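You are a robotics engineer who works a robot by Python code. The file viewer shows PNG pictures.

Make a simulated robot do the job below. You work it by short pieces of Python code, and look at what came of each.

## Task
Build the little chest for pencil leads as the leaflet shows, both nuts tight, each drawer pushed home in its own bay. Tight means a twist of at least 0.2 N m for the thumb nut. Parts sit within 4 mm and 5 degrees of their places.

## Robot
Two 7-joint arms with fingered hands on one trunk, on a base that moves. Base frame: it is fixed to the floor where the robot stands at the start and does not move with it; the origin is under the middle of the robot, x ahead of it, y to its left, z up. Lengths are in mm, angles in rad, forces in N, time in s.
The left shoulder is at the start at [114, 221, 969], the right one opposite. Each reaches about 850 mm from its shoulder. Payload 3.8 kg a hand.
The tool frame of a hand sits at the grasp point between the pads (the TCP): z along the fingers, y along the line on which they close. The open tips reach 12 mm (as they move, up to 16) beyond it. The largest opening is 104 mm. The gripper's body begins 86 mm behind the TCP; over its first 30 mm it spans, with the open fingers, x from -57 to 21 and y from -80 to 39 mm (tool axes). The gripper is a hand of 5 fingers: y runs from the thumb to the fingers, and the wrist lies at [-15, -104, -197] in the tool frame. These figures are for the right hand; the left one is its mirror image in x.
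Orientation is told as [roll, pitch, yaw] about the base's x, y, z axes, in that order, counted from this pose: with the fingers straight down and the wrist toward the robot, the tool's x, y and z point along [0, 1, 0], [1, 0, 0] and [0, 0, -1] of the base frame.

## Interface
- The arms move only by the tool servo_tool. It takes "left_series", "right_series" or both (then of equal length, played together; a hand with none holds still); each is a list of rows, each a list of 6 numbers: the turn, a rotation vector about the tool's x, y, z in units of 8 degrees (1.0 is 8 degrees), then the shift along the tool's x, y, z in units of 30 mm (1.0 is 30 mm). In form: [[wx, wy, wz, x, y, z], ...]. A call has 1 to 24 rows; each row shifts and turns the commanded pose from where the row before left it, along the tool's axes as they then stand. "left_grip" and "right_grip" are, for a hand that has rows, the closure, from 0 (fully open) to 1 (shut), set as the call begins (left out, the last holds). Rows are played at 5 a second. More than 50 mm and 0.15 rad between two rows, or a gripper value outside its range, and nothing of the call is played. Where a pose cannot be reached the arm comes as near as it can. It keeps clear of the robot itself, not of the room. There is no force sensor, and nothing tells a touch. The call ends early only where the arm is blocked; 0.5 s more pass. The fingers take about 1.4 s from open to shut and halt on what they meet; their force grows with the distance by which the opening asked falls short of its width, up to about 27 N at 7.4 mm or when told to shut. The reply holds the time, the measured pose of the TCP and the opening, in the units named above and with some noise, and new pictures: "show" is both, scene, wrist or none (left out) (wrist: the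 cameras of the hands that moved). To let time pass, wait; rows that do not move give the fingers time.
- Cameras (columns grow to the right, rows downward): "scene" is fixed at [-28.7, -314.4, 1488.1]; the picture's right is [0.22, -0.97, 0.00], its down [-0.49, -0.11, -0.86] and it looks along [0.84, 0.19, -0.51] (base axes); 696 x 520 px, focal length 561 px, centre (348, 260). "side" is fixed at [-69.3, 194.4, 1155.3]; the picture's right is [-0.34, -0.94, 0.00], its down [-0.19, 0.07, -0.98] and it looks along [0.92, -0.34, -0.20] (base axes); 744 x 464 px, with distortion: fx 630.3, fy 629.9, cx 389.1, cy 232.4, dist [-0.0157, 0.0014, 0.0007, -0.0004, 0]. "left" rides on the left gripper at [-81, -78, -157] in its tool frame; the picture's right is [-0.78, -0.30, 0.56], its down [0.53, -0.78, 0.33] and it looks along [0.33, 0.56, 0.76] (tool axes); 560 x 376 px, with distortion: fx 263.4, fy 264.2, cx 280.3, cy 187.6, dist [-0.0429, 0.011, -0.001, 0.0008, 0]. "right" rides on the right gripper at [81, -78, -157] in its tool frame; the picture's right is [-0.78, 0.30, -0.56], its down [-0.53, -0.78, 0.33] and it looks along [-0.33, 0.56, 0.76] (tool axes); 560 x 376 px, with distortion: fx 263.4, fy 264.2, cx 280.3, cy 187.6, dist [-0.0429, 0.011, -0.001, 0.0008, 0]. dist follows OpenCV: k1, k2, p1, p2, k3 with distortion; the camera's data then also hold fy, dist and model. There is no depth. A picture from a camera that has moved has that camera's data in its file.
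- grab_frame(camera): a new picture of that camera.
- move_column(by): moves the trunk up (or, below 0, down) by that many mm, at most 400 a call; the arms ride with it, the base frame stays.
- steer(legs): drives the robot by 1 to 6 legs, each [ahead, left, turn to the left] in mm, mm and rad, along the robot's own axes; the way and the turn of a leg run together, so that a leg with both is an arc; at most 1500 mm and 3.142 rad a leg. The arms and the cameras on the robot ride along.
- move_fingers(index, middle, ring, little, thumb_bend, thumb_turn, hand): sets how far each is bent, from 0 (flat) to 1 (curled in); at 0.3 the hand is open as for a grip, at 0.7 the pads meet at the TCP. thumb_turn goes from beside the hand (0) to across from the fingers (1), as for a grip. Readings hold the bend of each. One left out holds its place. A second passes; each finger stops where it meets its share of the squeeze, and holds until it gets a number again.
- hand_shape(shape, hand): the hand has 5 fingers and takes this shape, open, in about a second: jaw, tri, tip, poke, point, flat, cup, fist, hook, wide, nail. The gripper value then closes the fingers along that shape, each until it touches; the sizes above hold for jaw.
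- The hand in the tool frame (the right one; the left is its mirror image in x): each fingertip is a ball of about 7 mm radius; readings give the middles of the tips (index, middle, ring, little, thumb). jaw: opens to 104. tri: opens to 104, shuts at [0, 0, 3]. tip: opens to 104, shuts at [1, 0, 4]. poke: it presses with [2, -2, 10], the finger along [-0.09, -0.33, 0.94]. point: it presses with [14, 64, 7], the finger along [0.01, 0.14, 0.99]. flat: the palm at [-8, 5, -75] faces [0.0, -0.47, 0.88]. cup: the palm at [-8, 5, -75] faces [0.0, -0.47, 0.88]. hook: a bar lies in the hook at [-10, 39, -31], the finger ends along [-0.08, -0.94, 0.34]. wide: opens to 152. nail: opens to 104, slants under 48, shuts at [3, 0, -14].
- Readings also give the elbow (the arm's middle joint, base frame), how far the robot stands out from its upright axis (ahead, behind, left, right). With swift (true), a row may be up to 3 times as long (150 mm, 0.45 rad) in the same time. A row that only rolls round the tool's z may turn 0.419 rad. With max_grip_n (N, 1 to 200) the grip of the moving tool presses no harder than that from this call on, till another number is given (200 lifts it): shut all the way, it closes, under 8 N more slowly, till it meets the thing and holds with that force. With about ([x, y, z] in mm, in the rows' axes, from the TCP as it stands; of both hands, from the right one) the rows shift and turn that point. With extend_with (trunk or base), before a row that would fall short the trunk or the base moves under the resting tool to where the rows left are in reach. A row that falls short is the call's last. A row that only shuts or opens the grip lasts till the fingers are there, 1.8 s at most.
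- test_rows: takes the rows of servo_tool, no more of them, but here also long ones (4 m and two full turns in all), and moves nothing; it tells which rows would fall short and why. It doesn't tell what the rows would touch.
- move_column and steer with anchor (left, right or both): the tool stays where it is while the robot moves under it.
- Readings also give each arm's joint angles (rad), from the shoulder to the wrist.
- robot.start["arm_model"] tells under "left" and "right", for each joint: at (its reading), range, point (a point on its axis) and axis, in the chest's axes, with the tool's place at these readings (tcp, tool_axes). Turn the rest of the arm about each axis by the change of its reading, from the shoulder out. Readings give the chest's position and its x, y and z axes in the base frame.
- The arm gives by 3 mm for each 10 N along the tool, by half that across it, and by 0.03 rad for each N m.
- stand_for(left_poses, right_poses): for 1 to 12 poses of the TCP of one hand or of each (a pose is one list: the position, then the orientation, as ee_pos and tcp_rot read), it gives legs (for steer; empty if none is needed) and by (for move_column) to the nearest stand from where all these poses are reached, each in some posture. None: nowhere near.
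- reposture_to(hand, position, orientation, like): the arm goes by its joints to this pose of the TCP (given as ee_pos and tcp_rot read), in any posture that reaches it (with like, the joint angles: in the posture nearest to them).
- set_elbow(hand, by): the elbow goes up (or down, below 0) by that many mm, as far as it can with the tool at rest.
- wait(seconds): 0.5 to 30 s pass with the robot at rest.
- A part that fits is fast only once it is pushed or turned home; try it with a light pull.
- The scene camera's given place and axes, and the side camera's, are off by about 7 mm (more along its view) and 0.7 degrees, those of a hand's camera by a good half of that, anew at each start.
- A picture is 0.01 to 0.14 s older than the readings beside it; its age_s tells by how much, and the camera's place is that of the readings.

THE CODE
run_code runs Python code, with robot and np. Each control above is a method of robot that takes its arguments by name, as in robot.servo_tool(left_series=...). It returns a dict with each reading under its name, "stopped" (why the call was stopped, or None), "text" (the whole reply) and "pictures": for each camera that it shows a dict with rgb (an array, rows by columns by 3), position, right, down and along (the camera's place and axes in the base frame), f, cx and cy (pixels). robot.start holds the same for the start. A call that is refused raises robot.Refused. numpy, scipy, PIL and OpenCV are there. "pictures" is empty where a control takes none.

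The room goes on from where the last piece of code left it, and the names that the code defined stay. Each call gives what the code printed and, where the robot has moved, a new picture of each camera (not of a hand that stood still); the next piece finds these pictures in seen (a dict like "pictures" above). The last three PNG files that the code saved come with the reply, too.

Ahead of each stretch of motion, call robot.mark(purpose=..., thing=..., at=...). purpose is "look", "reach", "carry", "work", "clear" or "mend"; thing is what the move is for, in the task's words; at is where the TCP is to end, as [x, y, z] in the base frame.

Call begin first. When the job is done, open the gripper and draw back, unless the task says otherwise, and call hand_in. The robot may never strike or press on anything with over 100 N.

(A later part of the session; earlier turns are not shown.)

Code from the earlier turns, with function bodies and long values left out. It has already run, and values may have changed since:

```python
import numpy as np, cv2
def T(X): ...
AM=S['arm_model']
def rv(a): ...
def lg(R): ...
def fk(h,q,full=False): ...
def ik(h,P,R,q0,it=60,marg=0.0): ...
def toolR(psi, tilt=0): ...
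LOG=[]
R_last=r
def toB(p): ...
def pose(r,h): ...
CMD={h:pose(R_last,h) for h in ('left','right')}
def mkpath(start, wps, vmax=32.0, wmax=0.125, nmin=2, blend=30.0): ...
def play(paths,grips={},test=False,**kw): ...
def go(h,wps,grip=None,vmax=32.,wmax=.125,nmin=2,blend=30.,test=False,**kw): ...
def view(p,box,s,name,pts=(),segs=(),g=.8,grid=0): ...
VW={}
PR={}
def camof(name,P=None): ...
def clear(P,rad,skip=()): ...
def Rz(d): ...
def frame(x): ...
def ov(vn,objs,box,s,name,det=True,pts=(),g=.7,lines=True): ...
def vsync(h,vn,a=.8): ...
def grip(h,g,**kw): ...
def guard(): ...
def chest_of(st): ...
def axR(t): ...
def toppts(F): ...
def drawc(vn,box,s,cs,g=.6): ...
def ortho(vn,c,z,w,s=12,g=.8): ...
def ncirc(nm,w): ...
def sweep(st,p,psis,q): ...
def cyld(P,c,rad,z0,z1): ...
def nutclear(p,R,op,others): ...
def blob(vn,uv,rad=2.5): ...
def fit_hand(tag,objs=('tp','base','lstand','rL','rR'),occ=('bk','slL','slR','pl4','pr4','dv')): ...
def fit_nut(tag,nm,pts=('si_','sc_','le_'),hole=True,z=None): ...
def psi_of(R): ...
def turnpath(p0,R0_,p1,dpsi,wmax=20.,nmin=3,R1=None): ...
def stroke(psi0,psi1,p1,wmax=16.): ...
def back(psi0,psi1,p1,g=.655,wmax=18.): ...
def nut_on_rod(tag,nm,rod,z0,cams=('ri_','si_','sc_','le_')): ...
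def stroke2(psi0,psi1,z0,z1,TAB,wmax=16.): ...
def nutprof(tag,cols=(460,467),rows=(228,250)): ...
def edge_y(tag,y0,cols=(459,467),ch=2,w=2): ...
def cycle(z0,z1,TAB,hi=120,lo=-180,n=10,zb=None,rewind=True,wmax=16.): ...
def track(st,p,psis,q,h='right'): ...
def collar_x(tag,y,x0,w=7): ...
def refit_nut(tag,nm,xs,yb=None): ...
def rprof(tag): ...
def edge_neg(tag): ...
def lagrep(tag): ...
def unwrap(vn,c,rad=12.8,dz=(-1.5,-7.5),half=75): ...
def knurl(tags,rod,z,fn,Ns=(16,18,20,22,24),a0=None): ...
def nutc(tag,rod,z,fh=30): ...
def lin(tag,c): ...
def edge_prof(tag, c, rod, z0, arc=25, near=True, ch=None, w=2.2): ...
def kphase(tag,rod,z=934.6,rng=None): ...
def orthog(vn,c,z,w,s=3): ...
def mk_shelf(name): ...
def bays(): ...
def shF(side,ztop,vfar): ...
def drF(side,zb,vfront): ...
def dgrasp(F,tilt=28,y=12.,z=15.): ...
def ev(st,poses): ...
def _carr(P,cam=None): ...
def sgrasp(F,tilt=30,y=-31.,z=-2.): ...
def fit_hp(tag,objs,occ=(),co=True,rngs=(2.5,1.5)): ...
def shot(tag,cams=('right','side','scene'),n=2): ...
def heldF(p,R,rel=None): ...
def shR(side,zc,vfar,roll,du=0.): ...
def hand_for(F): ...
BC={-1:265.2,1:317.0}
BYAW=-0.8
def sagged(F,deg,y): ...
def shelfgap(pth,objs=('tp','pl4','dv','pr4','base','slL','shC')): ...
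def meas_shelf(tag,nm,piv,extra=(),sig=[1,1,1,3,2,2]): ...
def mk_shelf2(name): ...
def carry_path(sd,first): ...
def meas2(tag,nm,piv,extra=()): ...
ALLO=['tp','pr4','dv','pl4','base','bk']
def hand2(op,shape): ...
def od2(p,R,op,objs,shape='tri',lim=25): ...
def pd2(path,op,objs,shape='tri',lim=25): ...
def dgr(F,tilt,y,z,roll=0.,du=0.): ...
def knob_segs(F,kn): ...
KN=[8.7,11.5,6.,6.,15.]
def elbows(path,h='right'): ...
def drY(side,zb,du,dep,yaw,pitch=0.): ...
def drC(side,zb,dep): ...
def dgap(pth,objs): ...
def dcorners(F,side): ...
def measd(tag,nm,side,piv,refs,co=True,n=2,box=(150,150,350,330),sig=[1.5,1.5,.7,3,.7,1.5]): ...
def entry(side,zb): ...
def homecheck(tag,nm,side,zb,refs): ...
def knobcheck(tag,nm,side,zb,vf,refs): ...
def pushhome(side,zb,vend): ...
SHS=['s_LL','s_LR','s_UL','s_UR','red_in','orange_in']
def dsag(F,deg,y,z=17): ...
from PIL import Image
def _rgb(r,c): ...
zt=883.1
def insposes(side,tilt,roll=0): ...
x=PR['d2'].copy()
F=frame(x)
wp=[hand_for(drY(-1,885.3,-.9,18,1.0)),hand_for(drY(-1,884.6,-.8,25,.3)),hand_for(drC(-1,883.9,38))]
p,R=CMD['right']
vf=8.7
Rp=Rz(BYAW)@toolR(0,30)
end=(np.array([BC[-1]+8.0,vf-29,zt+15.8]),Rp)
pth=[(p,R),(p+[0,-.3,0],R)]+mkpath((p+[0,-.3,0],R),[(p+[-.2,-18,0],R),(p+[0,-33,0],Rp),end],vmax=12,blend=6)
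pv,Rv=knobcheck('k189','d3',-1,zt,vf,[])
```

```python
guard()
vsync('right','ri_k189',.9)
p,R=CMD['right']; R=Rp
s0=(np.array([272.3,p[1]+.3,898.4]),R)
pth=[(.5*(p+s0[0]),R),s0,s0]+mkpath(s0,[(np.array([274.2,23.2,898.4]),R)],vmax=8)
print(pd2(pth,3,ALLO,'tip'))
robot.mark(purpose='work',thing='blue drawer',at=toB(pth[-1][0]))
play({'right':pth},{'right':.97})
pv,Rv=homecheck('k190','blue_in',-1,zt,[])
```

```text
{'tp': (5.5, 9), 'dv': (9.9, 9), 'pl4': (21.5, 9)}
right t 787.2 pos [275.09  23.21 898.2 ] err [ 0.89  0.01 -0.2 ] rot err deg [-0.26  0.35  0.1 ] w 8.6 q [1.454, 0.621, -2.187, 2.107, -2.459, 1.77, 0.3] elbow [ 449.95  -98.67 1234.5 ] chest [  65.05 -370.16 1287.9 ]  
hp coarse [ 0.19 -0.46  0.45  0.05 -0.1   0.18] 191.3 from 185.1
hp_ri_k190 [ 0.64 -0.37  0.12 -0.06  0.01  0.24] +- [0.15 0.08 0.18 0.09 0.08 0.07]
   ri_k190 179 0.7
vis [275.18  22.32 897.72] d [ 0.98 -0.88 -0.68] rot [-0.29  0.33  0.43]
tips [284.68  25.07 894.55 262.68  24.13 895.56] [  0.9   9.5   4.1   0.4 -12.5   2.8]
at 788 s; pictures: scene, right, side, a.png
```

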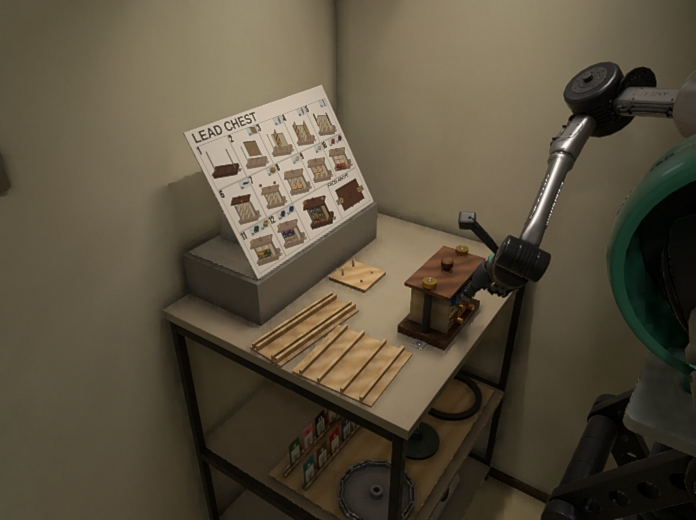

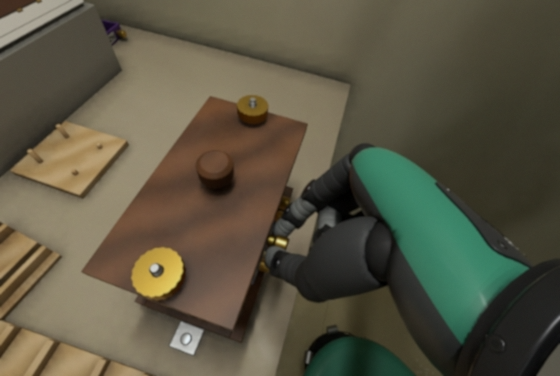

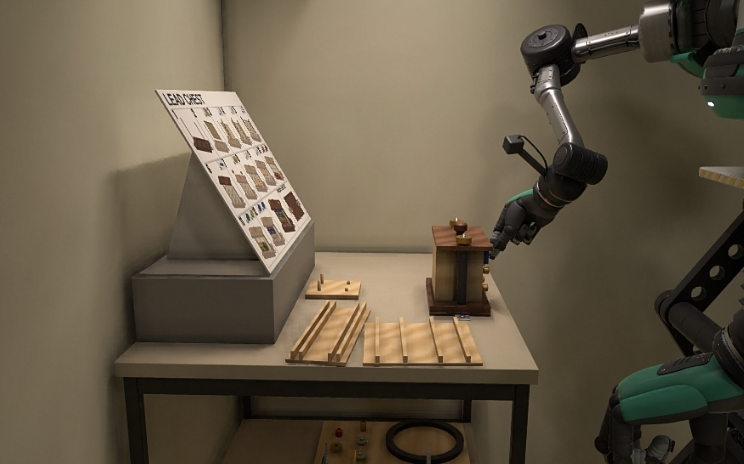

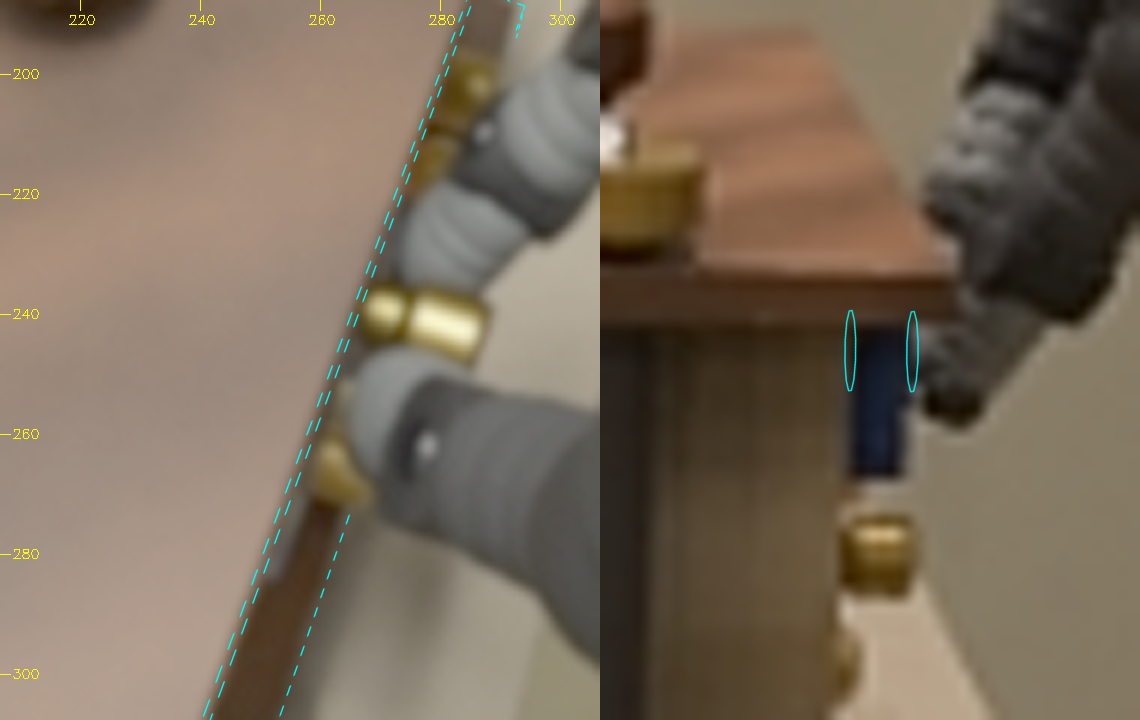

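```python
guard()
ims=[]
for vf in (31,33,35):
    F=frame(np.array([BC[-1],vf,zt,0,0,-.8]))
    a=view(camof('ri_k190'),(255,222,305,262),8,None,segs=knob_segs(F,KN))
    PR['blue_in'][1]=vf
    b=ov('si_k190',['blue_in','tp','pl4'],(470,238,510,270),10,None,det=False,g=.6)
    ims.append(np.vstack([a,b]))
Image.fromarray(np.hstack(ims)).save('a.png')
p,R=CMD['right']
for tl in (30,36,42,46):
    Rn=Rz(BYAW)@toolR(0,tl); tipc=pv+Rv@[0,0,3.6]
    for dv in (9,11):
        pn=tipc+[0,dv,0]-Rn@[0,0,3.6]
        print(tl,dv,od2(pn,Rn,9,ALLO,'tip',14),elbows([(pn,Rn)])[0][2])
```

```text
30 9 {'tp': -1.5, 'dv': 1.2} 0.25
30 11 {'tp': -3.4, 'dv': -0.8, 'pl4': 12.5} 0.25
36 9 {'tp': 0.4, 'dv': 1.2} 0.21
36 11 {'tp': -1.3, 'dv': -0.8, 'pl4': 13.5} 0.22
42 9 {'tp': 2.1, 'dv': 1.3} 0.17
42 11 {'tp': 0.7, 'dv': -0.7} 0.18
46 9 {'tp': 3.2, 'dv': 1.3} 0.14
46 11 {'tp': 1.8, 'dv': -0.7} 0.15
at 788 s; pictures: a.png
```

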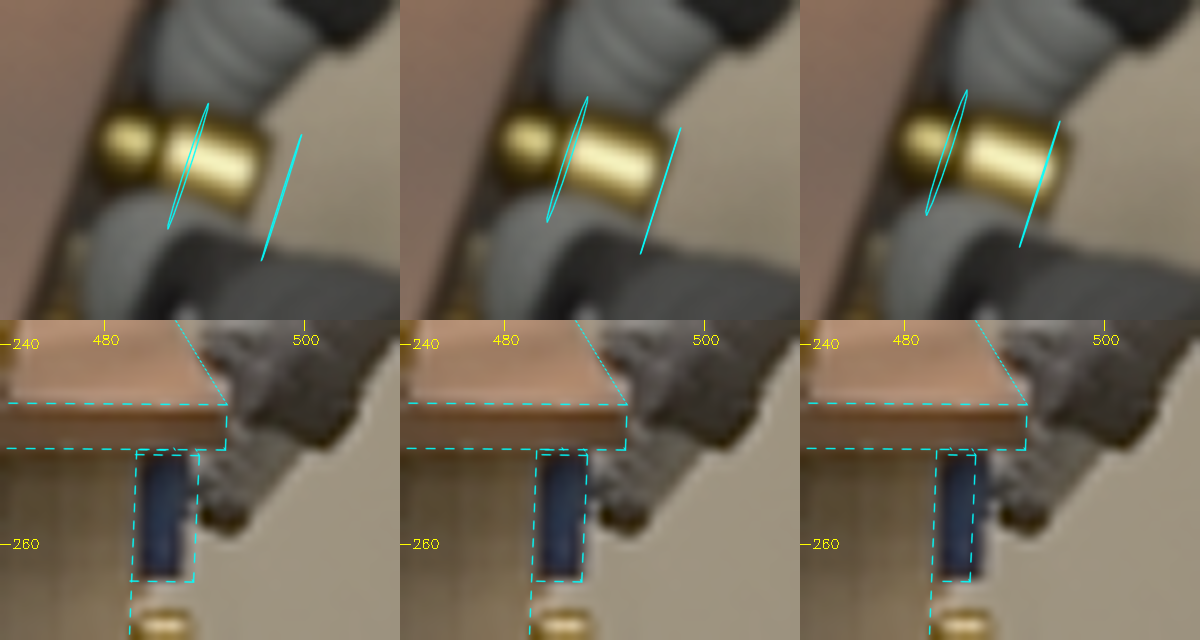

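```python
guard()
vsync('right','ri_k190',.5)
p,R=CMD['right']; R=Rp
b=(np.array([274.0,7.0,898.5]),R)
robot.mark(purpose='mend',thing='blue drawer',at=toB(b[0]))
play({'right':[CMD['right']]+mkpath(CMD['right'],[b],vmax=8)},{'right':.83})
grip('right',.98)
robot.mark(purpose='work',thing='blue drawer',at=toB([274.2,23.2,898.4]))
go('right',[(np.array([274.2,23.2,898.4]),R)],vmax=6)
pv,Rv=homecheck('k191','blue_in',-1,zt,[])
```

```text
right t 789.7 pos [272.56   6.57 897.4 ] err [-1.44 -0.43 -1.1 ] rot err deg [ 0.08 -0.12  0.22] w 20.5 q [1.44, 0.618, -2.201, 2.145, -2.475, 1.806, 0.34] elbow [ 448.72  -98.81 1232.6 ] chest [  65.66 -370.36 1288.1 ]  
grip 0.2 [  0.8   6.9   4.3  -8.8  -4.7 -48.1   0.   -7.3   3.9] 
right t 793.0 pos [272.65  21.76 897.2 ] err [-1.55 -1.44 -1.2 ] rot err deg [-0.04 -0.11  0.33] w 2.1 q [1.45, 0.613, -2.189, 2.103, -2.461, 1.778, 0.302] elbow [ 448.78 -100.39 1236.6 ] chest [  64.52 -372.17 1288.1 ]  
hp coarse [ 1.19 -0.04  0.74  0.09 -0.11  0.1 ] 186.8 from 156.6
hp_ri_k191 [ 1.58  0.1   0.48 -0.05  0.02  0.16] +- [0.15 0.08 0.19 0.09 0.08 0.07]
   ri_k191 180 0.73
vis [274.26  21.92 897.68] d [ 0.06 -1.28 -0.72] rot [-0.08 -0.1   0.49]
tips [281.98  24.37 894.17 264.97  23.4  895.6 ] [ 0.4  7.7  4.3  0.2 -9.3  2.5]
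at 793 s; pictures: scene, right, side, a.png
```

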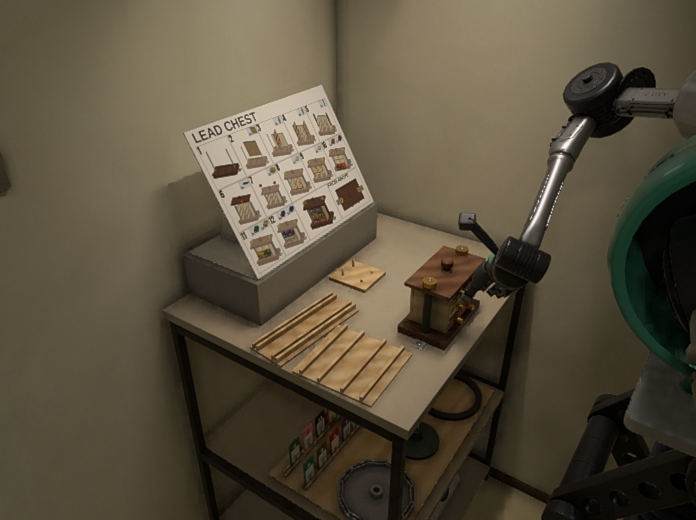

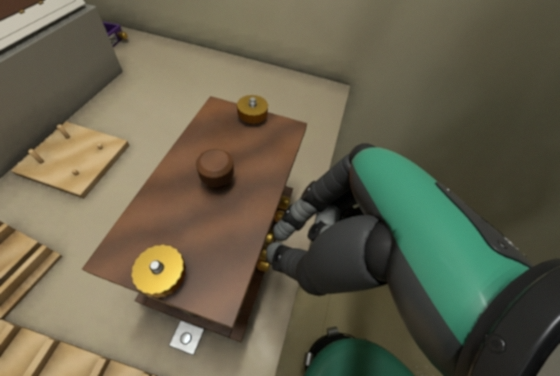

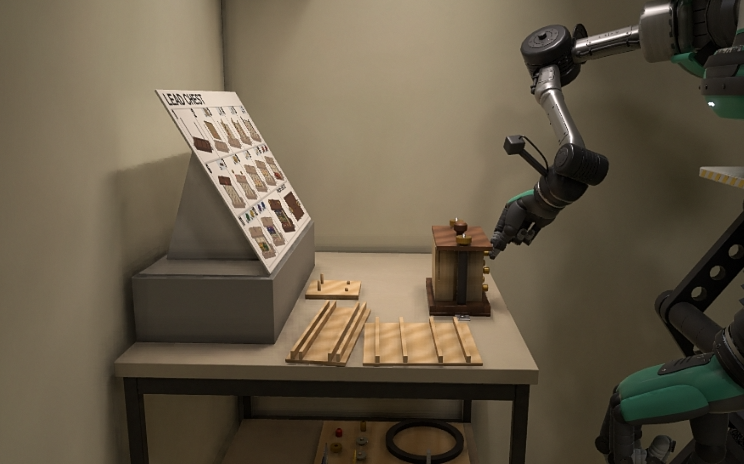

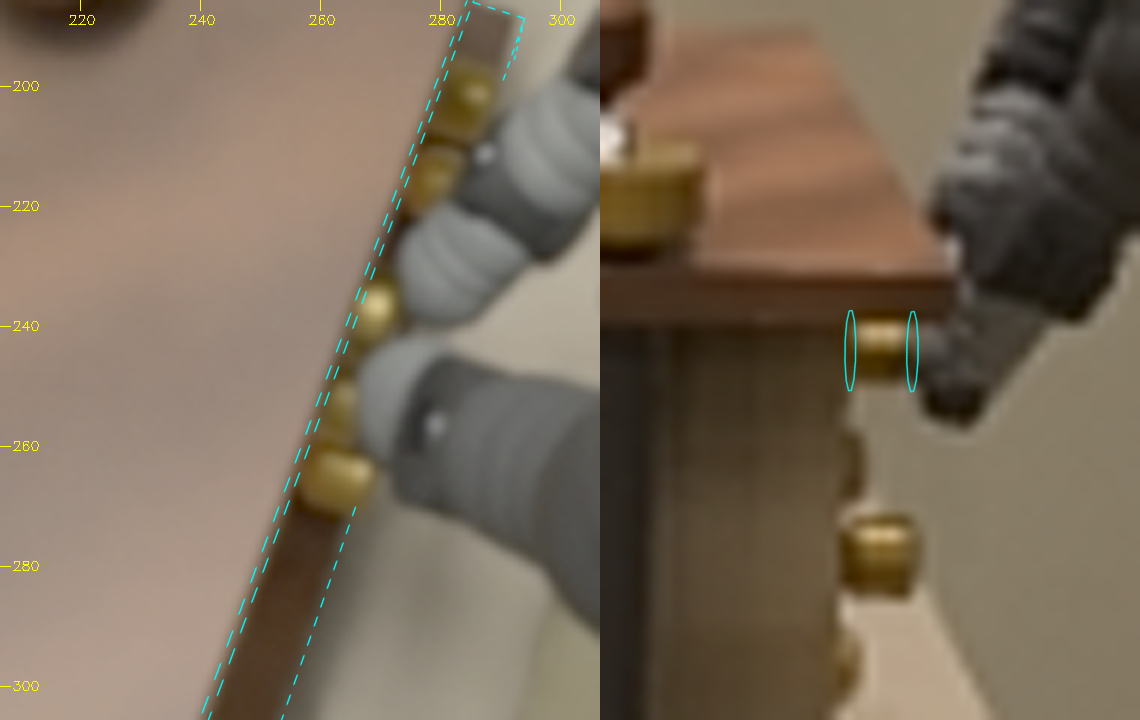

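```python
guard()
PR['blue_in'][1]=42.4
if 'blue_in' not in SHS: SHS.append('blue_in')
print([k for k in R_last.keys()])
print(R_last['text'][:1800])
print(T([-69.3,194.4,1155.3]), pose(R_last,'left'), T(R_last['left_elbow']))
```

```text
['stopped', 'text', 't', 'left_ee_pos', 'left_tcp_rot', 'left_gripper_width', 'left_shape', 'left_bend', 'left_fingertips', 'left_joint angles', 'left_elbow', 'right_ee_pos', 'right_tcp_rot', 'right_gripper_width', 'right_shape', 'right_bend', 'right_fingertips', 'right_joint angles', 'right_elbow', 'trunk travel left (down, up)', 'robot x, y, heading', 'stands out', 'chest position', 'chest axes', 'pictures']
t: 793.5
left_ee_pos: [287.2, -177.7, 843.9]
left_tcp_rot: [0.002, -0.003, 0.523]
left_gripper_width: 14.6
left_shape: tri
left_bend: [0.65, 0.65, 0.95, 0.96, 0.64, 1.0]
left_fingertips: [[-8.4, 13.1, 4.7], [7.6, 13.8, 4.0], [25.2, -7.2, -54.7], [35.9, -7.4, -61.7], [-0.2, -15.1, 2.4]]
left_joint angles: [-0.574, 0.66, 0.456, 1.855, 1.309, -1.063, -0.974]
left_elbow: [133.3, -539.4, 1091.2]
right_ee_pos: [867.1, -344.0, 897.2]
right_tcp_rot: [0.523, -0.002, -0.366]
right_gripper_width: 2.1
right_shape: tip
right_bend: [0.68, 0.93, 0.95, 0.96, 0.69, 1.0]
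right_fingertips: [[0.4, 7.7, 4.3], [-9.0, -4.5, -47.2], [-25.3, -7.5, -55.3], [-35.5, -8.5, -61.9], [0.2, -9.3, 2.5]]
right_joint angles: [1.45, 0.613, -2.189, 2.103, -2.461, 1.778, 0.302]
right_elbow: [989.2, -520.2, 1236.6]
trunk travel left (down, up): [-360.0, 96.0]
robot x, y, heading: [545.5, -618.2, 1.178]
stands out: [391.0, 361.0, 542.0, 439.0]
chest position: [534.1, -640.1, 1288.1]
chest axes: [[0.3889, 0.9209, -0.0256], [-0.9212, 0.3891, 0.0], [0.0099, 0.0236, 0.9997]]
[-792.95  198.26 1155.3 ] (array([-328.71,  -25.43,  843.9 ]), array([[-0.77,  0.64,  0.  ],
       [ 0.64,  0.77,  0.  ],
       [ 0.  ,  0.  , -1.  ]])) [-346.2  -418.12 1091.2 ]
at 793 s; pictures: none, as the robot has not moved
```

```python
guard()
seenk=set()
for r in LOG:
    if 'chest position' not in r: continue
    x,y,h=r['robot x, y, heading']; b=T([x,y,0]); c=T(r['chest position'])
    key=(round(b[0]/25),round(b[1]/25),round(c[2]/40))
    if key in seenk: continue
    seenk.add(key); print(r['t'],b[:2].round(0),round(np.degrees(h)+ (88-np.degrees(1.178)),1),c.round(0),r['stands out'],r['trunk travel left (down, up)'])
```

```text
8.8 [  68. -348.] 88.0 [  67. -353. 1203.] [640.0, 361.0, 391.0, 496.0] [-275.0, 181.0]
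47.3 [  67. -348.] 88.0 [  67. -324. 1114.] [566.0, 361.0, 335.0, 505.0] [-185.0, 271.0]
255.6 [  67. -348.] 88.0 [  66. -361. 1238.] [593.0, 361.0, 406.0, 520.0] [-310.0, 146.0]
390.8 [  67. -348.] 88.0 [  65. -375. 1331.] [655.0, 361.0, 400.0, 426.0] [-400.0, 56.0]
610.0 [  67. -348.] 88.0 [  65. -371. 1289.] [531.0, 361.0, 542.0, 338.0] [-360.0, 96.0]
at 793 s; pictures: none, as the robot has not moved
```

```python
guard()
def simst(path,st,q,prev,sub=3):
    c0,Rc=chest_of(st); out=[]
    for p_,R_ in path:
        for t in np.linspace(0,1,sub+1)[1:]:
            pp=prev[0]+(p_-prev[0])*t; RR=prev[1]@rv(lg(prev[1].T@R_)*t)
            q,e=ik('right',Rc.T@(pp-c0),Rc.T@RR,q)
        prev=(p_,R_)
        ps=c0+fk('right',q,True)[2]@Rc.T; S_,E_,W_=ps[1],ps[3],ps[5]; a_=(W_-S_)/np.linalg.norm(W_-S_); c_=S_+((E_-S_)@a_)*a_; r_=np.linalg.norm(E_-c_)
        out.append(np.r_[p_,E_,c_[0]+r_*np.sqrt(1-a_[0]**2),min(np.r_[q-AM['right']['lo'],AM['right']['hi']-q]),e,q])
    return np.array(out),q
np.set_printoptions(linewidth=200,suppress=True,precision=2)
Fp=frame(PR['purple']); gp=dgr(Fp,45,18.5,14,2); print(gp[0])
p,R=CMD['right']; q0=np.array(R_last['right_joint angles'])
s1=(p+[8,-28,8],R)
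for far in ([455,260,1010],[455,300,1020]):
    pth=mkpath(CMD['right'],[s1,(np.array([330,-5,985.]),R),(np.array([400,120,1015.]),Rz(2)@toolR(0,38)),(np.array(far,float),gp[1])],vmax=40)
    o,q=simst(pth,(67,-348,88,1289),q0,CMD['right']); print(o[::2]); print(o[-1]); print(pd2(pth,10,ALLO,'tip',60))
for u in (170,185,200):
  for cz in (1070,1100,1130):
    pre=(gp[0]+[8,-100,35],gp[1])
    o,_=simst([pre,(gp[0]+[0,0,22],gp[1]),gp],(u,-352,88,cz),q,pre,sub=6); print(u,cz,o[:,3:].round(2)[[0,2]].tolist())
```

```text
[584.45 438.98 817.88]
[[ 278.73    8.    903.06  453.8  -105.73 1237.89  483.72    0.21    0.      1.45    0.65   -2.2     2.15   -2.47    1.8     0.33]
 [ 311.8    -4.92  955.07  496.12 -136.15 1272.36  518.8     0.16    0.      1.6     0.83   -2.22    2.35   -2.46    1.83    0.25]
 [ 348.52   28.07  992.94  527.51 -172.94 1297.39  542.06    0.15    0.      1.74    1.     -2.24    2.37   -2.48    1.75    0.08]
 [ 383.79   91.06 1008.05  537.31 -188.29 1305.09  548.62    0.29    0.      1.8     1.06   -2.24    2.22   -2.55    1.6    -0.07]
 [ 414.57  157.08 1013.68  534.51 -184.05 1306.82  545.39    0.28    0.      1.81    1.04   -2.23    2.02   -2.58    1.41   -0.15]
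 [ 441.52  225.69 1011.23  520.99 -164.51 1303.24  532.91    0.28    0.      1.76    0.96   -2.2     1.75   -2.58    1.2    -0.19]
 [ 455.    260.   1010.    511.05 -151.96 1299.23  523.41    0.28    0.      1.73    0.91   -2.19    1.6    -2.58    1.09   -0.21]]
[ 455.    260.   1010.    511.05 -151.96 1299.23  523.41    0.28    0.      1.73    0.91   -2.19    1.6    -2.58    1.09   -0.21]
{'tp': (17.7, 0), 'pr4': (43.7, 0), 'dv': (24.3, 0), 'pl4': (34.1, 0), 'knob': (50.2, 0), 'nutR': (56.1, 5), 'rodR': (48.0, 5)}
[[ 278.75    7.98  903.07  453.82 -105.74 1237.9   483.74    0.21    0.      1.45    0.65   -2.2     2.15   -2.47    1.8     0.33]
 [ 311.89   -4.92  955.22  496.23 -136.25 1272.46  518.88    0.16    0.      1.6     0.83   -2.22    2.35   -2.46    1.83    0.25]
 [ 348.67   28.35  993.    527.58 -173.03 1297.44  542.1     0.15    0.      1.74    1.     -2.24    2.37   -2.48    1.75    0.08]
 [ 384.02   91.46 1008.15  537.34 -188.34 1305.12  548.64    0.29    0.      1.8     1.06   -2.24    2.22   -2.55    1.6    -0.07]
 [ 411.82  158.7  1016.07  532.46 -181.08 1308.08  543.62    0.3     0.      1.81    1.03   -2.22    2.01   -2.56    1.42   -0.15]
 [ 433.41  229.35 1018.04  515.54 -157.89 1306.39  527.91    0.32    0.      1.77    0.93   -2.19    1.74   -2.54    1.23   -0.21]
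 [ 451.4   288.22 1019.67  494.65 -134.39 1299.9   507.5     0.36    0.      1.72    0.83   -2.16    1.48   -2.51    1.06   -0.27]]
[ 455.    300.   1020.    489.48 -129.29 1297.81  502.28    0.37    0.      1.71    0.81   -2.15    1.42   -2.5     1.03   -0.29]
{'tp': (17.7, 0), 'pr4': (43.7, 0), 'dv': (24.4, 0), 'pl4': (34.2, 0), 'knob': (50.3, 0), 'nutR': (56.1, 4), 'rodR': (48.0, 5)}
170 1070 [[631.26, -107.95, 1086.62, 638.39, 0.39, 0.0, 2.05, 1.0, -2.09, 1.59, -2.47, 1.09, -0.44], [547.93, -28.68, 1054.52, 556.02, 0.52, 0.0, 1.85, 0.61, -2.04, 0.95, -2.31, 0.87, -0.57]]
170 1100 [[620.74, -104.17, 1107.39, 629.04, 0.36, 0.0, 1.94, 0.94, -2.1, 1.5, -2.5, 1.04, -0.39], [524.92, -28.31, 1063.32, 531.98, 0.52, 0.0, 1.72, 0.52, -2.04, 0.78, -2.29, 0.8, -0.58]]
170 1130 [[608.03, -100.16, 1126.28, 617.59, 0.34, 0.0, 1.83, 0.88, -2.12, 1.4, -2.52, 0.98, -0.34], [488.93, -29.0, 1063.81, 493.16, 0.49, 0.0, 1.57, 0.39, -2.03, 0.52, -2.23, 0.7, -0.65]]
185 1070 [[642.34, -102.71, 1087.22, 649.84, 0.39, 0.0, 2.05, 0.98, -2.08, 1.6, -2.47, 1.12, -0.42], [559.36, -26.5, 1055.03, 567.6, 0.53, 0.0, 1.85, 0.59, -2.04, 0.97, -2.32, 0.9, -0.54]]
185 1100 [[631.74, -99.38, 1107.74, 640.42, 0.36, 0.0, 1.93, 0.92, -2.1, 1.52, -2.5, 1.07, -0.37], [536.96, -26.73, 1064.35, 544.29, 0.53, 0.0, 1.73, 0.51, -2.04, 0.81, -2.31, 0.83, -0.55]]
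185 1130 [[618.97, -95.88, 1126.49, 628.94, 0.34, 0.0, 1.83, 0.86, -2.11, 1.42, -2.52, 1.01, -0.32], [503.19, -28.18, 1066.45, 508.02, 0.53, 0.0, 1.58, 0.39, -2.03, 0.56, -2.26, 0.73, -0.61]]
200 1070 [[653.0, -97.17, 1087.78, 660.89, 0.39, 0.0, 2.04, 0.95, -2.08, 1.62, -2.47, 1.15, -0.4], [570.23, -24.07, 1055.33, 578.61, 0.53, 0.0, 1.86, 0.58, -2.03, 0.99, -2.33, 0.93, -0.52]]
200 1100 [[642.3, -94.31, 1108.03, 651.4, 0.36, 0.0, 1.93, 0.9, -2.09, 1.53, -2.5, 1.1, -0.35], [548.26, -24.88, 1065.02, 555.8, 0.53, 0.0, 1.73, 0.5, -2.03, 0.83, -2.33, 0.86, -0.52]]
200 1130 [[629.48, -91.34, 1126.61, 639.86, 0.34, 0.0, 1.83, 0.83, -2.11, 1.44, -2.52, 1.04, -0.3], [516.05, -27.06, 1068.27, 521.31, 0.54, 0.0, 1.59, 0.38, -2.03, 0.6, -2.29, 0.76, -0.57]]
at 793 s; pictures: none, as the robot has not moved
```

```python
guard()
ks=[(n,v) for n,v in globals().items() if n.startswith('k') and n[1:].isdigit() and isinstance(v,dict)]
print(ks[5][1].keys())
print([ (n,v.get('t')) for n,v in ks[:14]])
print([k for k in VW.keys() if k.startswith('si')][:30])
```

```text
dict_keys(['name', 'pose', 'cmd', 'tips', 'r', 'left', 'right', 'side', 'scene'])
[('k0', None), ('k1', None), ('k2', None), ('k3', None), ('k4', None), ('k5', None), ('k6', None), ('k7', None), ('k8', None), ('k9', None), ('k10', None), ('k11', None), ('k12', None), ('k13', None)]
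['si_k2', 'si_k3', 'si_k4', 'si_k1', 'si_k5', 'si_k6', 'si_k7', 'si_k8', 'si_k9', 'si_k10', 'si_k11', 'si_k12', 'si_k13', 'si_k14', 'si_k15', 'si_k16', 'si_k17', 'si_k18', 'si_k19', 'si_k20', 'si_k21', 'si_k22', 'si_k23', 'si_k24', 'si_k25', 'si_k26', 'si_k27', 'si_k28', 'si_k29', 'si_k30']
at 793 s; pictures: none, as the robot has not moved
```

```python
guard()
sel={}
for n,v in ks:
    if 'side' in v and 'r' in v and 'chest position' in v['r']:
        z=round(v['r']['chest position'][2]/40)
        sel.setdefault(z,(n,v))
ims=[]
for z,(n,v) in sorted(sel.items()):
    print(n,v['r']['chest position'],v['r']['robot x, y, heading'],v['r']['stands out'])
    im=v['side']['rgb'][:,420:].astype(np.float32); ims.append((255*(im/255)**.7).astype(np.uint8))
Image.fromarray(np.hstack(ims[:6])).save('a.png')
```

```text
k11 [554.8, -593.7, 1108.9] [545.5, -618.2, 1.178] [734.0, 361.0, 335.0, 504.0]
k0 [543.2, -623.1, 1203.2] [545.5, -618.2, 1.178] [641.0, 361.0, 390.0, 496.0]
k65 [539.4, -630.9, 1237.9] [545.5, -618.2, 1.178] [592.0, 361.0, 406.0, 520.0]
k136 [535.3, -639.8, 1289.4] [545.5, -618.2, 1.178] [530.0, 361.0, 542.0, 338.0]
k88 [533.1, -643.5, 1331.1] [545.5, -618.2, 1.178] [655.0, 361.0, 400.0, 426.0]
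at 793 s; pictures: a.png
```

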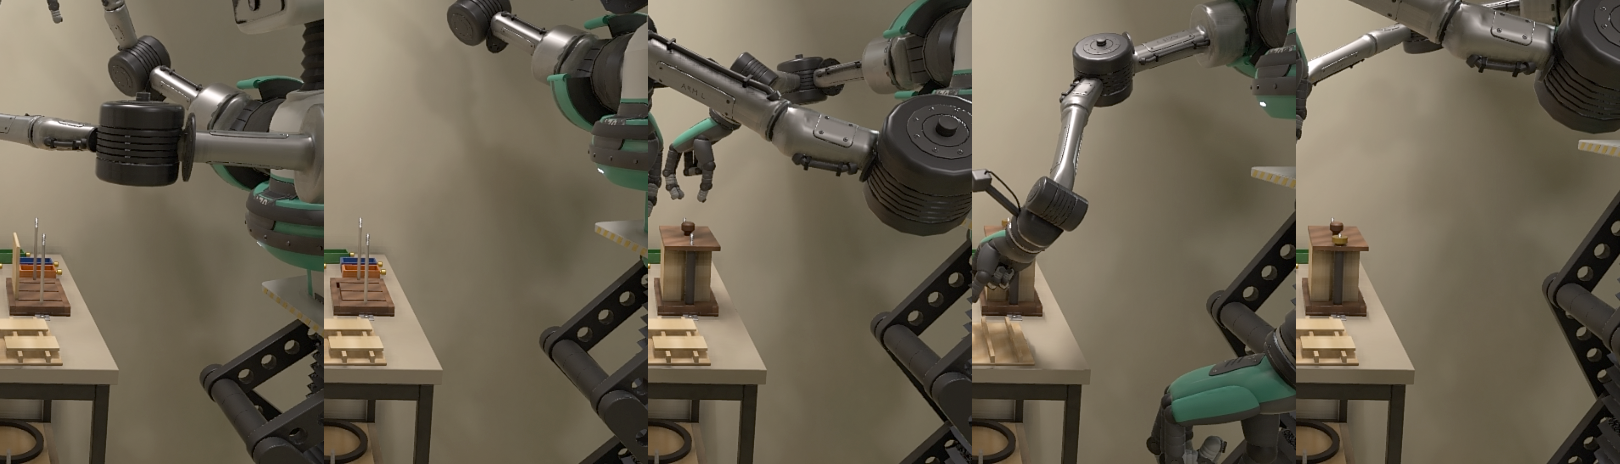

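```python
guard()
def armgap(q,st):
    c0,Rc=chest_of(st); ps=c0+fk('right',q,True)[2]@Rc.T; S_,E_,W_=ps[1],ps[3],ps[5]
    P=np.array([E_+(W_-E_)*t for t in np.linspace(0,1,12)]+[S_+(E_-S_)*t for t in np.linspace(0,1,6)]); rad=np.r_[np.linspace(62,40,3),np.full(9,40.),np.full(5,50.),62]
    d=clear(P,rad,('rack','rodL','rodR','lamp')); return {k:round(v) for k,v in d.items() if v<120}
for tilt,roll in ((45,2),(42,4),(40,6)):
  gq=dgr(Fp,tilt,18.5,14,roll)
  print(tilt,roll,od2(*gq,55,['purple'],'tip',45),od2(gq[0]+[0,-8,22],gq[1],55,['purple'],'tip',45))
  for cz in (990,1020,1050):
    pre=(gq[0]+[6,-110,40],gq[1]); st=(67,-348,88,cz)
    o,qq=simst([pre,(gq[0]+[0,0,22],gq[1]),gq],st,q,pre,sub=6); print('  ',cz,o[0,3:9].round(1),o[2,3:].round(2),armgap(qq,st))
```

```text
45 2 {'purple': 5.4, 'table': 6.7, 'stand': 16.9, 'rwall': 18.5, 'leaflet': 15.5} {'purple': 10.8, 'table': 28.7, 'stand': 25.7, 'rwall': 18.5, 'leaflet': 30.3}
   990 [ 568.4 -152.9 1006.8  570.     0.5    0. ] [ 503.51  -44.83 1004.69  508.97    0.55    0.      2.14    0.86   -2.02    1.05   -2.2     0.85   -0.85] {'table': 109, 'stand': 60, 'rwall': 89, 'chest': 89, 'leaflet': 57}
   1020 [ 563.7 -151.  1035.8  566.1    0.5    0. ] [ 490.1   -41.13 1022.92  496.17    0.52    0.      2.03    0.8    -2.04    0.95   -2.2     0.78   -0.82] {'table': 109, 'stand': 60, 'rwall': 103, 'chest': 86, 'leaflet': 57}
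   1050 [ 557.5 -146.8 1063.7  560.9    0.4    0. ] [ 472.49  -36.57 1037.16  478.68    0.51    0.      1.9     0.72   -2.06    0.82   -2.17    0.7    -0.8 ] {'table': 109, 'stand': 60, 'rwall': 115, 'chest': 81, 'leaflet': 57}
42 4 {'purple': 5.2, 'table': 5.6, 'stand': 16.2, 'rwall': 17.1, 'leaflet': 9.8} {'purple': 9.8, 'table': 27.6, 'stand': 26.3, 'rwall': 17.1, 'leaflet': 27.6}
   990 [ 565.9 -146.9 1010.3  567.7    0.6    0. ] [ 497.48  -38.79 1005.54  502.4     0.57    0.      2.13    0.83   -2.      0.99   -2.09    0.87   -0.97] {'stand': 60, 'rwall': 96, 'chest': 90, 'leaflet': 56}
   1020 [ 561.2 -145.6 1039.4  563.8    0.5    0. ] [ 483.49  -35.27 1023.49  488.95    0.54    0.      2.02    0.77   -2.02    0.88   -2.07    0.8    -0.95] {'stand': 60, 'rwall': 110, 'chest': 86, 'leaflet': 56}
   1050 [ 555.  -142.1 1066.9  558.6    0.5    0. ] [ 464.82  -30.74 1036.52  470.04    0.53    0.      1.9     0.69   -2.03    0.74   -2.04    0.73   -0.96] {'stand': 60, 'rwall': 111, 'chest': 79, 'leaflet': 56}
40 6 {'purple': 4.9, 'table': 4.3, 'stand': 17.8, 'rwall': 15.6, 'leaflet': 7.5} {'purple': 8.8, 'table': 26.3, 'stand': 27.0, 'rwall': 15.6, 'leaflet': 24.5}
   990 [ 564.  -142.7 1012.8  565.9    0.6    0. ] [ 492.43  -33.93 1005.77  496.87    0.59    0.      2.13    0.81   -1.98    0.93   -2.01    0.89   -1.06] {'stand': 61, 'rwall': 101, 'chest': 85, 'leaflet': 55}
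   1020 [ 559.3 -141.8 1041.7  562.     0.5    0. ] [ 477.86  -30.47 1023.02  482.66    0.56    0.      2.02    0.75   -2.      0.82   -1.98    0.82   -1.05] {'stand': 61, 'rwall': 106, 'chest': 81, 'leaflet': 55}
   1050 [ 553.2 -138.7 1069.1  556.8    0.5    0. ] [ 457.67  -25.67 1034.9   461.96    0.56    0.      1.89    0.66   -2.01    0.67   -1.93    0.75   -1.08] {'stand': 61, 'rwall': 106, 'chest': 73, 'leaflet': 55}
at 793 s; pictures: none, as the robot has not moved
```

```python
guard()
for tilt,roll in ((44,3),(42,4)):
    P3=[dgr(drY(1,zt+3,-2,-20,3),tilt,18.5,14,roll),dgr(drY(1,zt+3,-2,-6,7),tilt,18.5,14,roll),dgr(drY(1,zt+3,.3,3,7),tilt,18.5,14,roll),dgr(drC(1,zt+1,39),tilt,18.5,14,roll)]
    for st in [(67,-348,88,1230),(67,-348,88,1290),(67,-400,88,1230),(67,-400,88,1290),(67,-450,88,1210),(100,-420,88,1250),(120,-440,88,1250),(120,-440,88,1290),(110,-430,80,1230)]:
        o,qq=simst(P3[::-1],st,q0,CMD['right'],sub=6); print(tilt,st,o[:,7].round(2),o[:,8].round(3),o[:,6].max().round(),o[2,9:].round(2))
    play({'right':P3[::-1]},test=True)
```

```text
44 (67, -348, 88, 1230) [0.14 0.   0.   0.  ] [0.   0.01 0.04 0.04] 552.0 [ 1.74  0.88 -2.57  2.51 -2.86  1.82  0.5 ]
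44 (67, -348, 88, 1290) [0.09 0.   0.   0.03] [0.   0.02 0.03 0.  ] 536.0 [ 1.56  0.74 -2.57  2.33 -2.86  1.73  0.61]
44 (67, -400, 88, 1230) [0.19 0.01 0.   0.06] [0. 0. 0. 0.] 544.0 [ 1.66  0.95 -2.37  2.41 -2.86  1.73  0.31]
44 (67, -400, 88, 1290) [0.14 0.   0.   0.06] [0. 0. 0. 0.] 529.0 [ 1.55  0.78 -2.46  2.21 -2.86  1.64  0.47]
44 (67, -450, 88, 1210) [0.26 0.11 0.1  0.15] [0. 0. 0. 0.] 538.0 [ 1.72  0.96 -2.27  2.33 -2.76  1.67  0.2 ]
44 (100, -420, 88, 1250) [0.24 0.1  0.09 0.15] [0. 0. 0. 0.] 548.0 [ 1.58  0.77 -2.3   2.27 -2.77  1.74  0.37]
44 (120, -440, 88, 1250) [0.28 0.16 0.15 0.19] [0. 0. 0. 0.] 550.0 [ 1.56  0.69 -2.24  2.2  -2.71  1.73  0.35]
44 (120, -440, 88, 1290) [0.25 0.12 0.11 0.16] [0. 0. 0. 0.] 539.0 [ 1.46  0.63 -2.28  2.06 -2.75  1.67  0.4 ]
44 (110, -430, 80, 1230) [0.29 0.17 0.16 0.21] [0. 0. 0. 0.] 547.0 [ 1.61  0.62 -2.2   2.21 -2.7   1.71  0.27]
right hand would fall short: row 2, 3 (row 2: joint 3, 5 at its end (1 is at the shoulder); short by 5.0 mm and 0.017 rad; another posture of the arm reaches the last pose; with extend_with the robot looks for a place from which the rows are in reach)
right fingertips at the last pose, as now bent (base frame): [[897.0, -413.0, 899.0], [874.0, -450.0, 929.0], [865.0, -466.0, 924.0], [860.0, -477.0, 921.0], [880.0, -409.0, 900.0]]
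42 (67, -348, 88, 1230) [0.13 0.   0.   0.  ] [0.   0.02 0.05 0.06] 554.0 [ 1.74  0.94 -2.53  2.51 -2.86  1.79  0.43]
42 (67, -348, 88, 1290) [0.11 0.   0.   0.05] [0.   0.   0.01 0.  ] 539.0 [ 1.58  0.77 -2.57  2.34 -2.86  1.7   0.57]
42 (67, -400, 88, 1230) [0.23 0.05 0.04 0.09] [0. 0. 0. 0.] 546.0 [ 1.67  0.98 -2.34  2.42 -2.82  1.71  0.27]
42 (67, -400, 88, 1290) [0.17 0.   0.   0.05] [0. 0. 0. 0.] 531.0 [ 1.51  0.84 -2.4   2.22 -2.86  1.61  0.38]
42 (67, -450, 88, 1210) [0.3  0.15 0.14 0.17] [0. 0. 0. 0.] 540.0 [ 1.73  0.97 -2.24  2.33 -2.72  1.64  0.16]
42 (100, -420, 88, 1250) [0.28 0.13 0.12 0.18] [0. 0. 0. 0.] 550.0 [ 1.58  0.8  -2.28  2.28 -2.74  1.71  0.33]
42 (120, -440, 88, 1250) [0.31 0.19 0.18 0.22] [0. 0. 0. 0.] 552.0 [ 1.57  0.71 -2.22  2.2  -2.68  1.71  0.32]
42 (120, -440, 88, 1290) [0.28 0.15 0.14 0.19] [0. 0. 0. 0.] 541.0 [ 1.47  0.65 -2.26  2.07 -2.72  1.64  0.36]
42 (110, -430, 80, 1230) [0.31 0.21 0.2  0.23] [0. 0. 0. 0.] 549.0 [ 1.62  0.64 -2.18  2.21 -2.66  1.69  0.23]
every row is in reach
right fingertips at the last pose, as now bent (base frame): [[897.0, -413.0, 899.0], [874.0, -450.0, 930.0], [866.0, -465.0, 926.0], [861.0, -477.0, 924.0], [880.0, -409.0, 900.0]]
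at 793 s; pictures: scene, side
```

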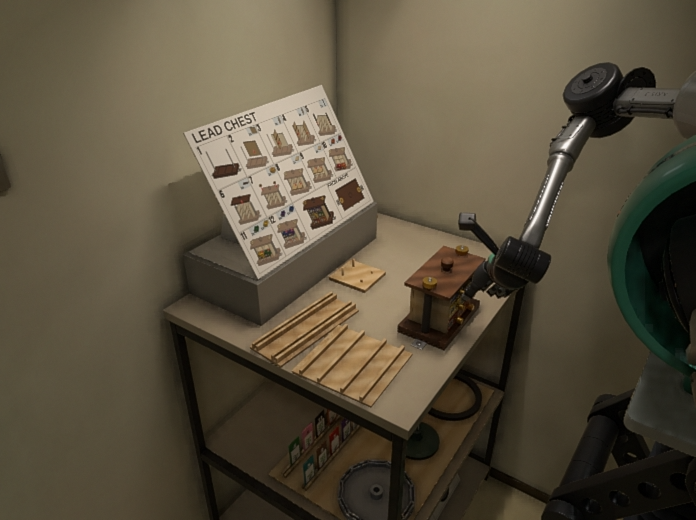

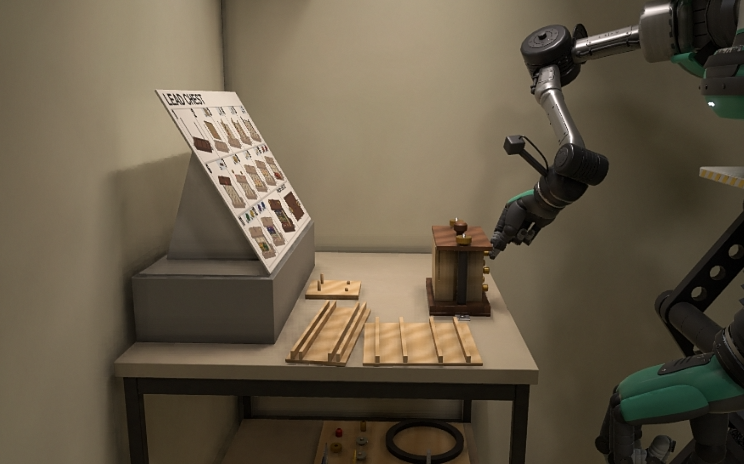

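```python
guard()
gp=dgr(Fp,44,18.5,14,3)
p,R=CMD['right']
s1=(p+[8,-28,6],R)
pthA=mkpath(CMD['right'],[s1],vmax=16)
top=(np.array([562,340,1095.]),gp[1])
pthB=mkpath(s1,[(np.array([318,0,975.]),R),(np.array([385,130,1035.]),Rz(2)@toolR(0,38)),(np.array([470,265,1078.]),gp[1]),top],vmax=44,blend=45)
o,q=simst(pthB,(67,-348,88,1289),q0,CMD['right']); print(o[:,:9].round(1)); print(pd2(pthB,55,ALLO,'tip',60))
for cz in (1290,1230,1170,1110,1055):
    P=(top[0]-[0,0,1290-cz],top[1]); o,q=simst([P],(67,-348,88,cz),q,P); print(cz,o[0].round(2),od2(*P,55,['purple'],'tip',70))
play({'right':pthA+pthB},test=True)
```

```text
[[ 290.9   -3.6  921.5  470.1 -115.7 1249.4  498.3    0.2    0. ]
 [ 308.1    1.8  953.6  491.9 -132.1 1271.5  514.9    0.2    0. ]
 [ 326.6   20.3  980.6  510.2 -150.7 1289.4  528.3    0.2    0. ]
 [ 344.6   51.7  998.9  521.2 -164.5 1300.4  536.     0.2    0. ]
 [ 362.6   86.4 1014.9  527.6 -173.9 1307.5  540.2    0.3    0. ]
 [ 381.2  121.2 1030.   531.6 -180.3 1312.5  542.6    0.4    0. ]
 [ 401.4  155.8 1043.   533.7 -184.2 1315.8  543.6    0.4    0. ]
 [ 423.   190.3 1054.2  533.8 -184.7 1317.9  542.9    0.4    0. ]
 [ 444.7  224.8 1065.2  531.2 -180.9 1319.5  539.9    0.4    0. ]
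 [ 468.8  257.6 1075.1  526.4 -174.1 1320.4  535.     0.4    0. ]
 [ 497.4  286.9 1082.9  519.7 -165.  1320.2  528.2    0.4    0. ]
 [ 529.6  313.6 1089.   510.  -152.7 1318.1  518.4    0.5    0. ]
 [ 551.2  331.2 1093.   500.5 -141.8 1315.   508.6    0.5    0. ]
 [ 562.   340.  1095.   494.6 -135.4 1312.6  502.4    0.5    0. ]]
{'tp': (25.4, 0), 'pr4': (37.7, 0), 'dv': (46.5, 0), 'pl4': (40.0, 0), 'nutR': (50.7, 2), 'knob': (45.8, 2), 'rodR': (49.7, 3), 'rwall': (40.4, 13)}
1290 [ 562.    340.   1095.    494.25 -135.28 1313.16  502.07    0.47    0.      1.77    0.83   -2.09    1.08   -2.21    0.83   -0.75] {'rwall': 40.4}
1230 [ 562.    340.   1035.    507.11 -134.24 1253.9   514.47    0.48    0.      1.84    0.89   -2.09    1.18   -2.25    0.86   -0.72] {'rwall': 40.4}
1170 [ 562.    340.    975.    521.64 -132.87 1192.91  528.07    0.49    0.      1.92    0.97   -2.08    1.29   -2.3     0.9    -0.69] {'rwall': 40.4, 'leaflet': 54.1}
1110 [ 562.    340.    915.    536.54 -131.39 1129.47  541.6     0.5     0.      2.01    1.05   -2.07    1.41   -2.35    0.95   -0.67] {'stand': 26.7, 'rwall': 40.4, 'leaflet': 27.5}
1055 [ 562.    340.    860.    548.5  -130.38 1068.6   552.16    0.47    0.      2.1     1.13   -2.04    1.51   -2.39    0.99   -0.67] {'table': 48.3, 'stand': 23.4, 'rwall': 40.4, 'leaflet': 46.4}
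every row is in reach
right fingertips at the last pose, as now bent (base frame): [[1257.0, -145.0, 1092.0], [1236.0, -184.0, 1122.0], [1228.0, -199.0, 1117.0], [1224.0, -211.0, 1114.0], [1240.0, -142.0, 1093.0]]
at 793 s; pictures: scene, side
```

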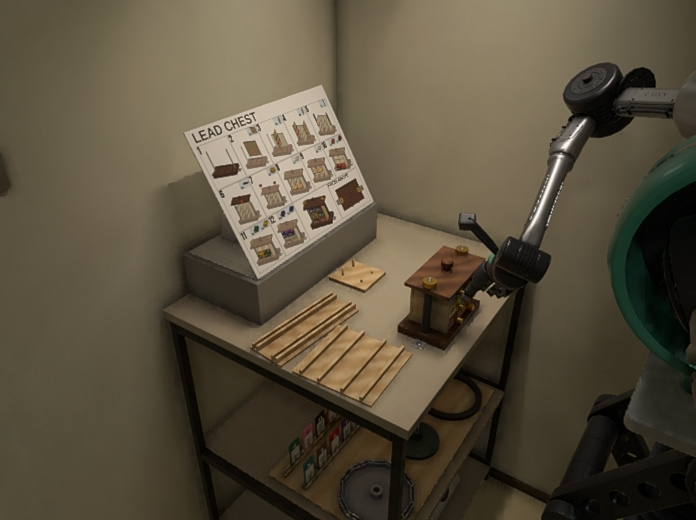

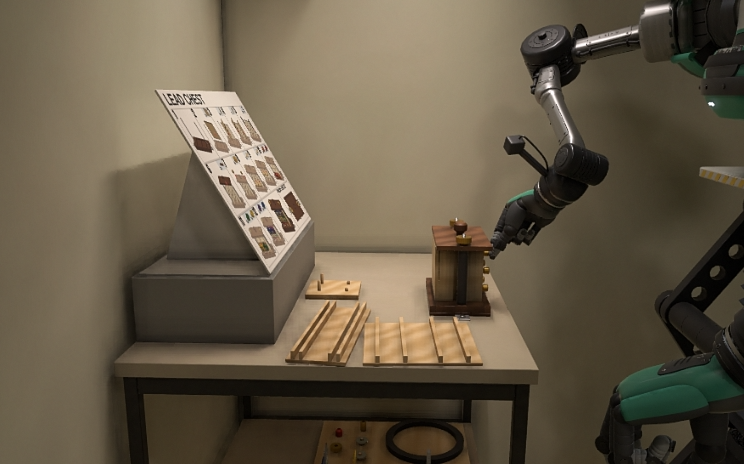

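```python
guard()
top=(np.array([570,328,1105.]),gp[1])
pthB=mkpath(s1,[(np.array([318,0,975.]),R),(np.array([385,130,1038.]),Rz(2)@toolR(0,38)),(np.array([472,258,1084.]),gp[1]),top],vmax=44,blend=45)
robot.mark(purpose='clear',thing='blue drawer',at=toB(s1[0]))
play({'right':pthA})
robot.mark(purpose='reach',thing='purple drawer',at=toB(gp[0]))
r=play({'right':pthB},{'right':.45})
shot('k192',n=1)
print(R_last['trunk travel left (down, up)'])
ov('ri_k192',['purple','lstand'],(0,0,560,376),2,'a.png',g=.7,det=False)
```

```text
right t 794.4 pos [281.16  -4.73 903.6 ] err [-1.04  0.07 -0.8 ] rot err deg [ 0.02 -0.11  0.33] w 2.1 q [1.454, 0.66, -2.218, 2.204, -2.491, 1.822, 0.353] elbow [ 459.37 -108.17 1237.8 ] chest [  65.87 -370.07 1288.1 ]  
right t 797.6 pos [ 568.44  330.82 1106.6 ] err [-1.56  2.82  1.6 ] rot err deg [-0.17 -0.1   0.24] w 55.9 q [1.768, 0.894, -2.033, 1.148, -2.251, 0.86, -0.764] elbow [ 508.08 -147.93 1319.7 ] chest [  66.68 -371.37 1295.3 ]  
[-366.0, 91.0]
at 798 s; pictures: scene, right, side, a.png
```

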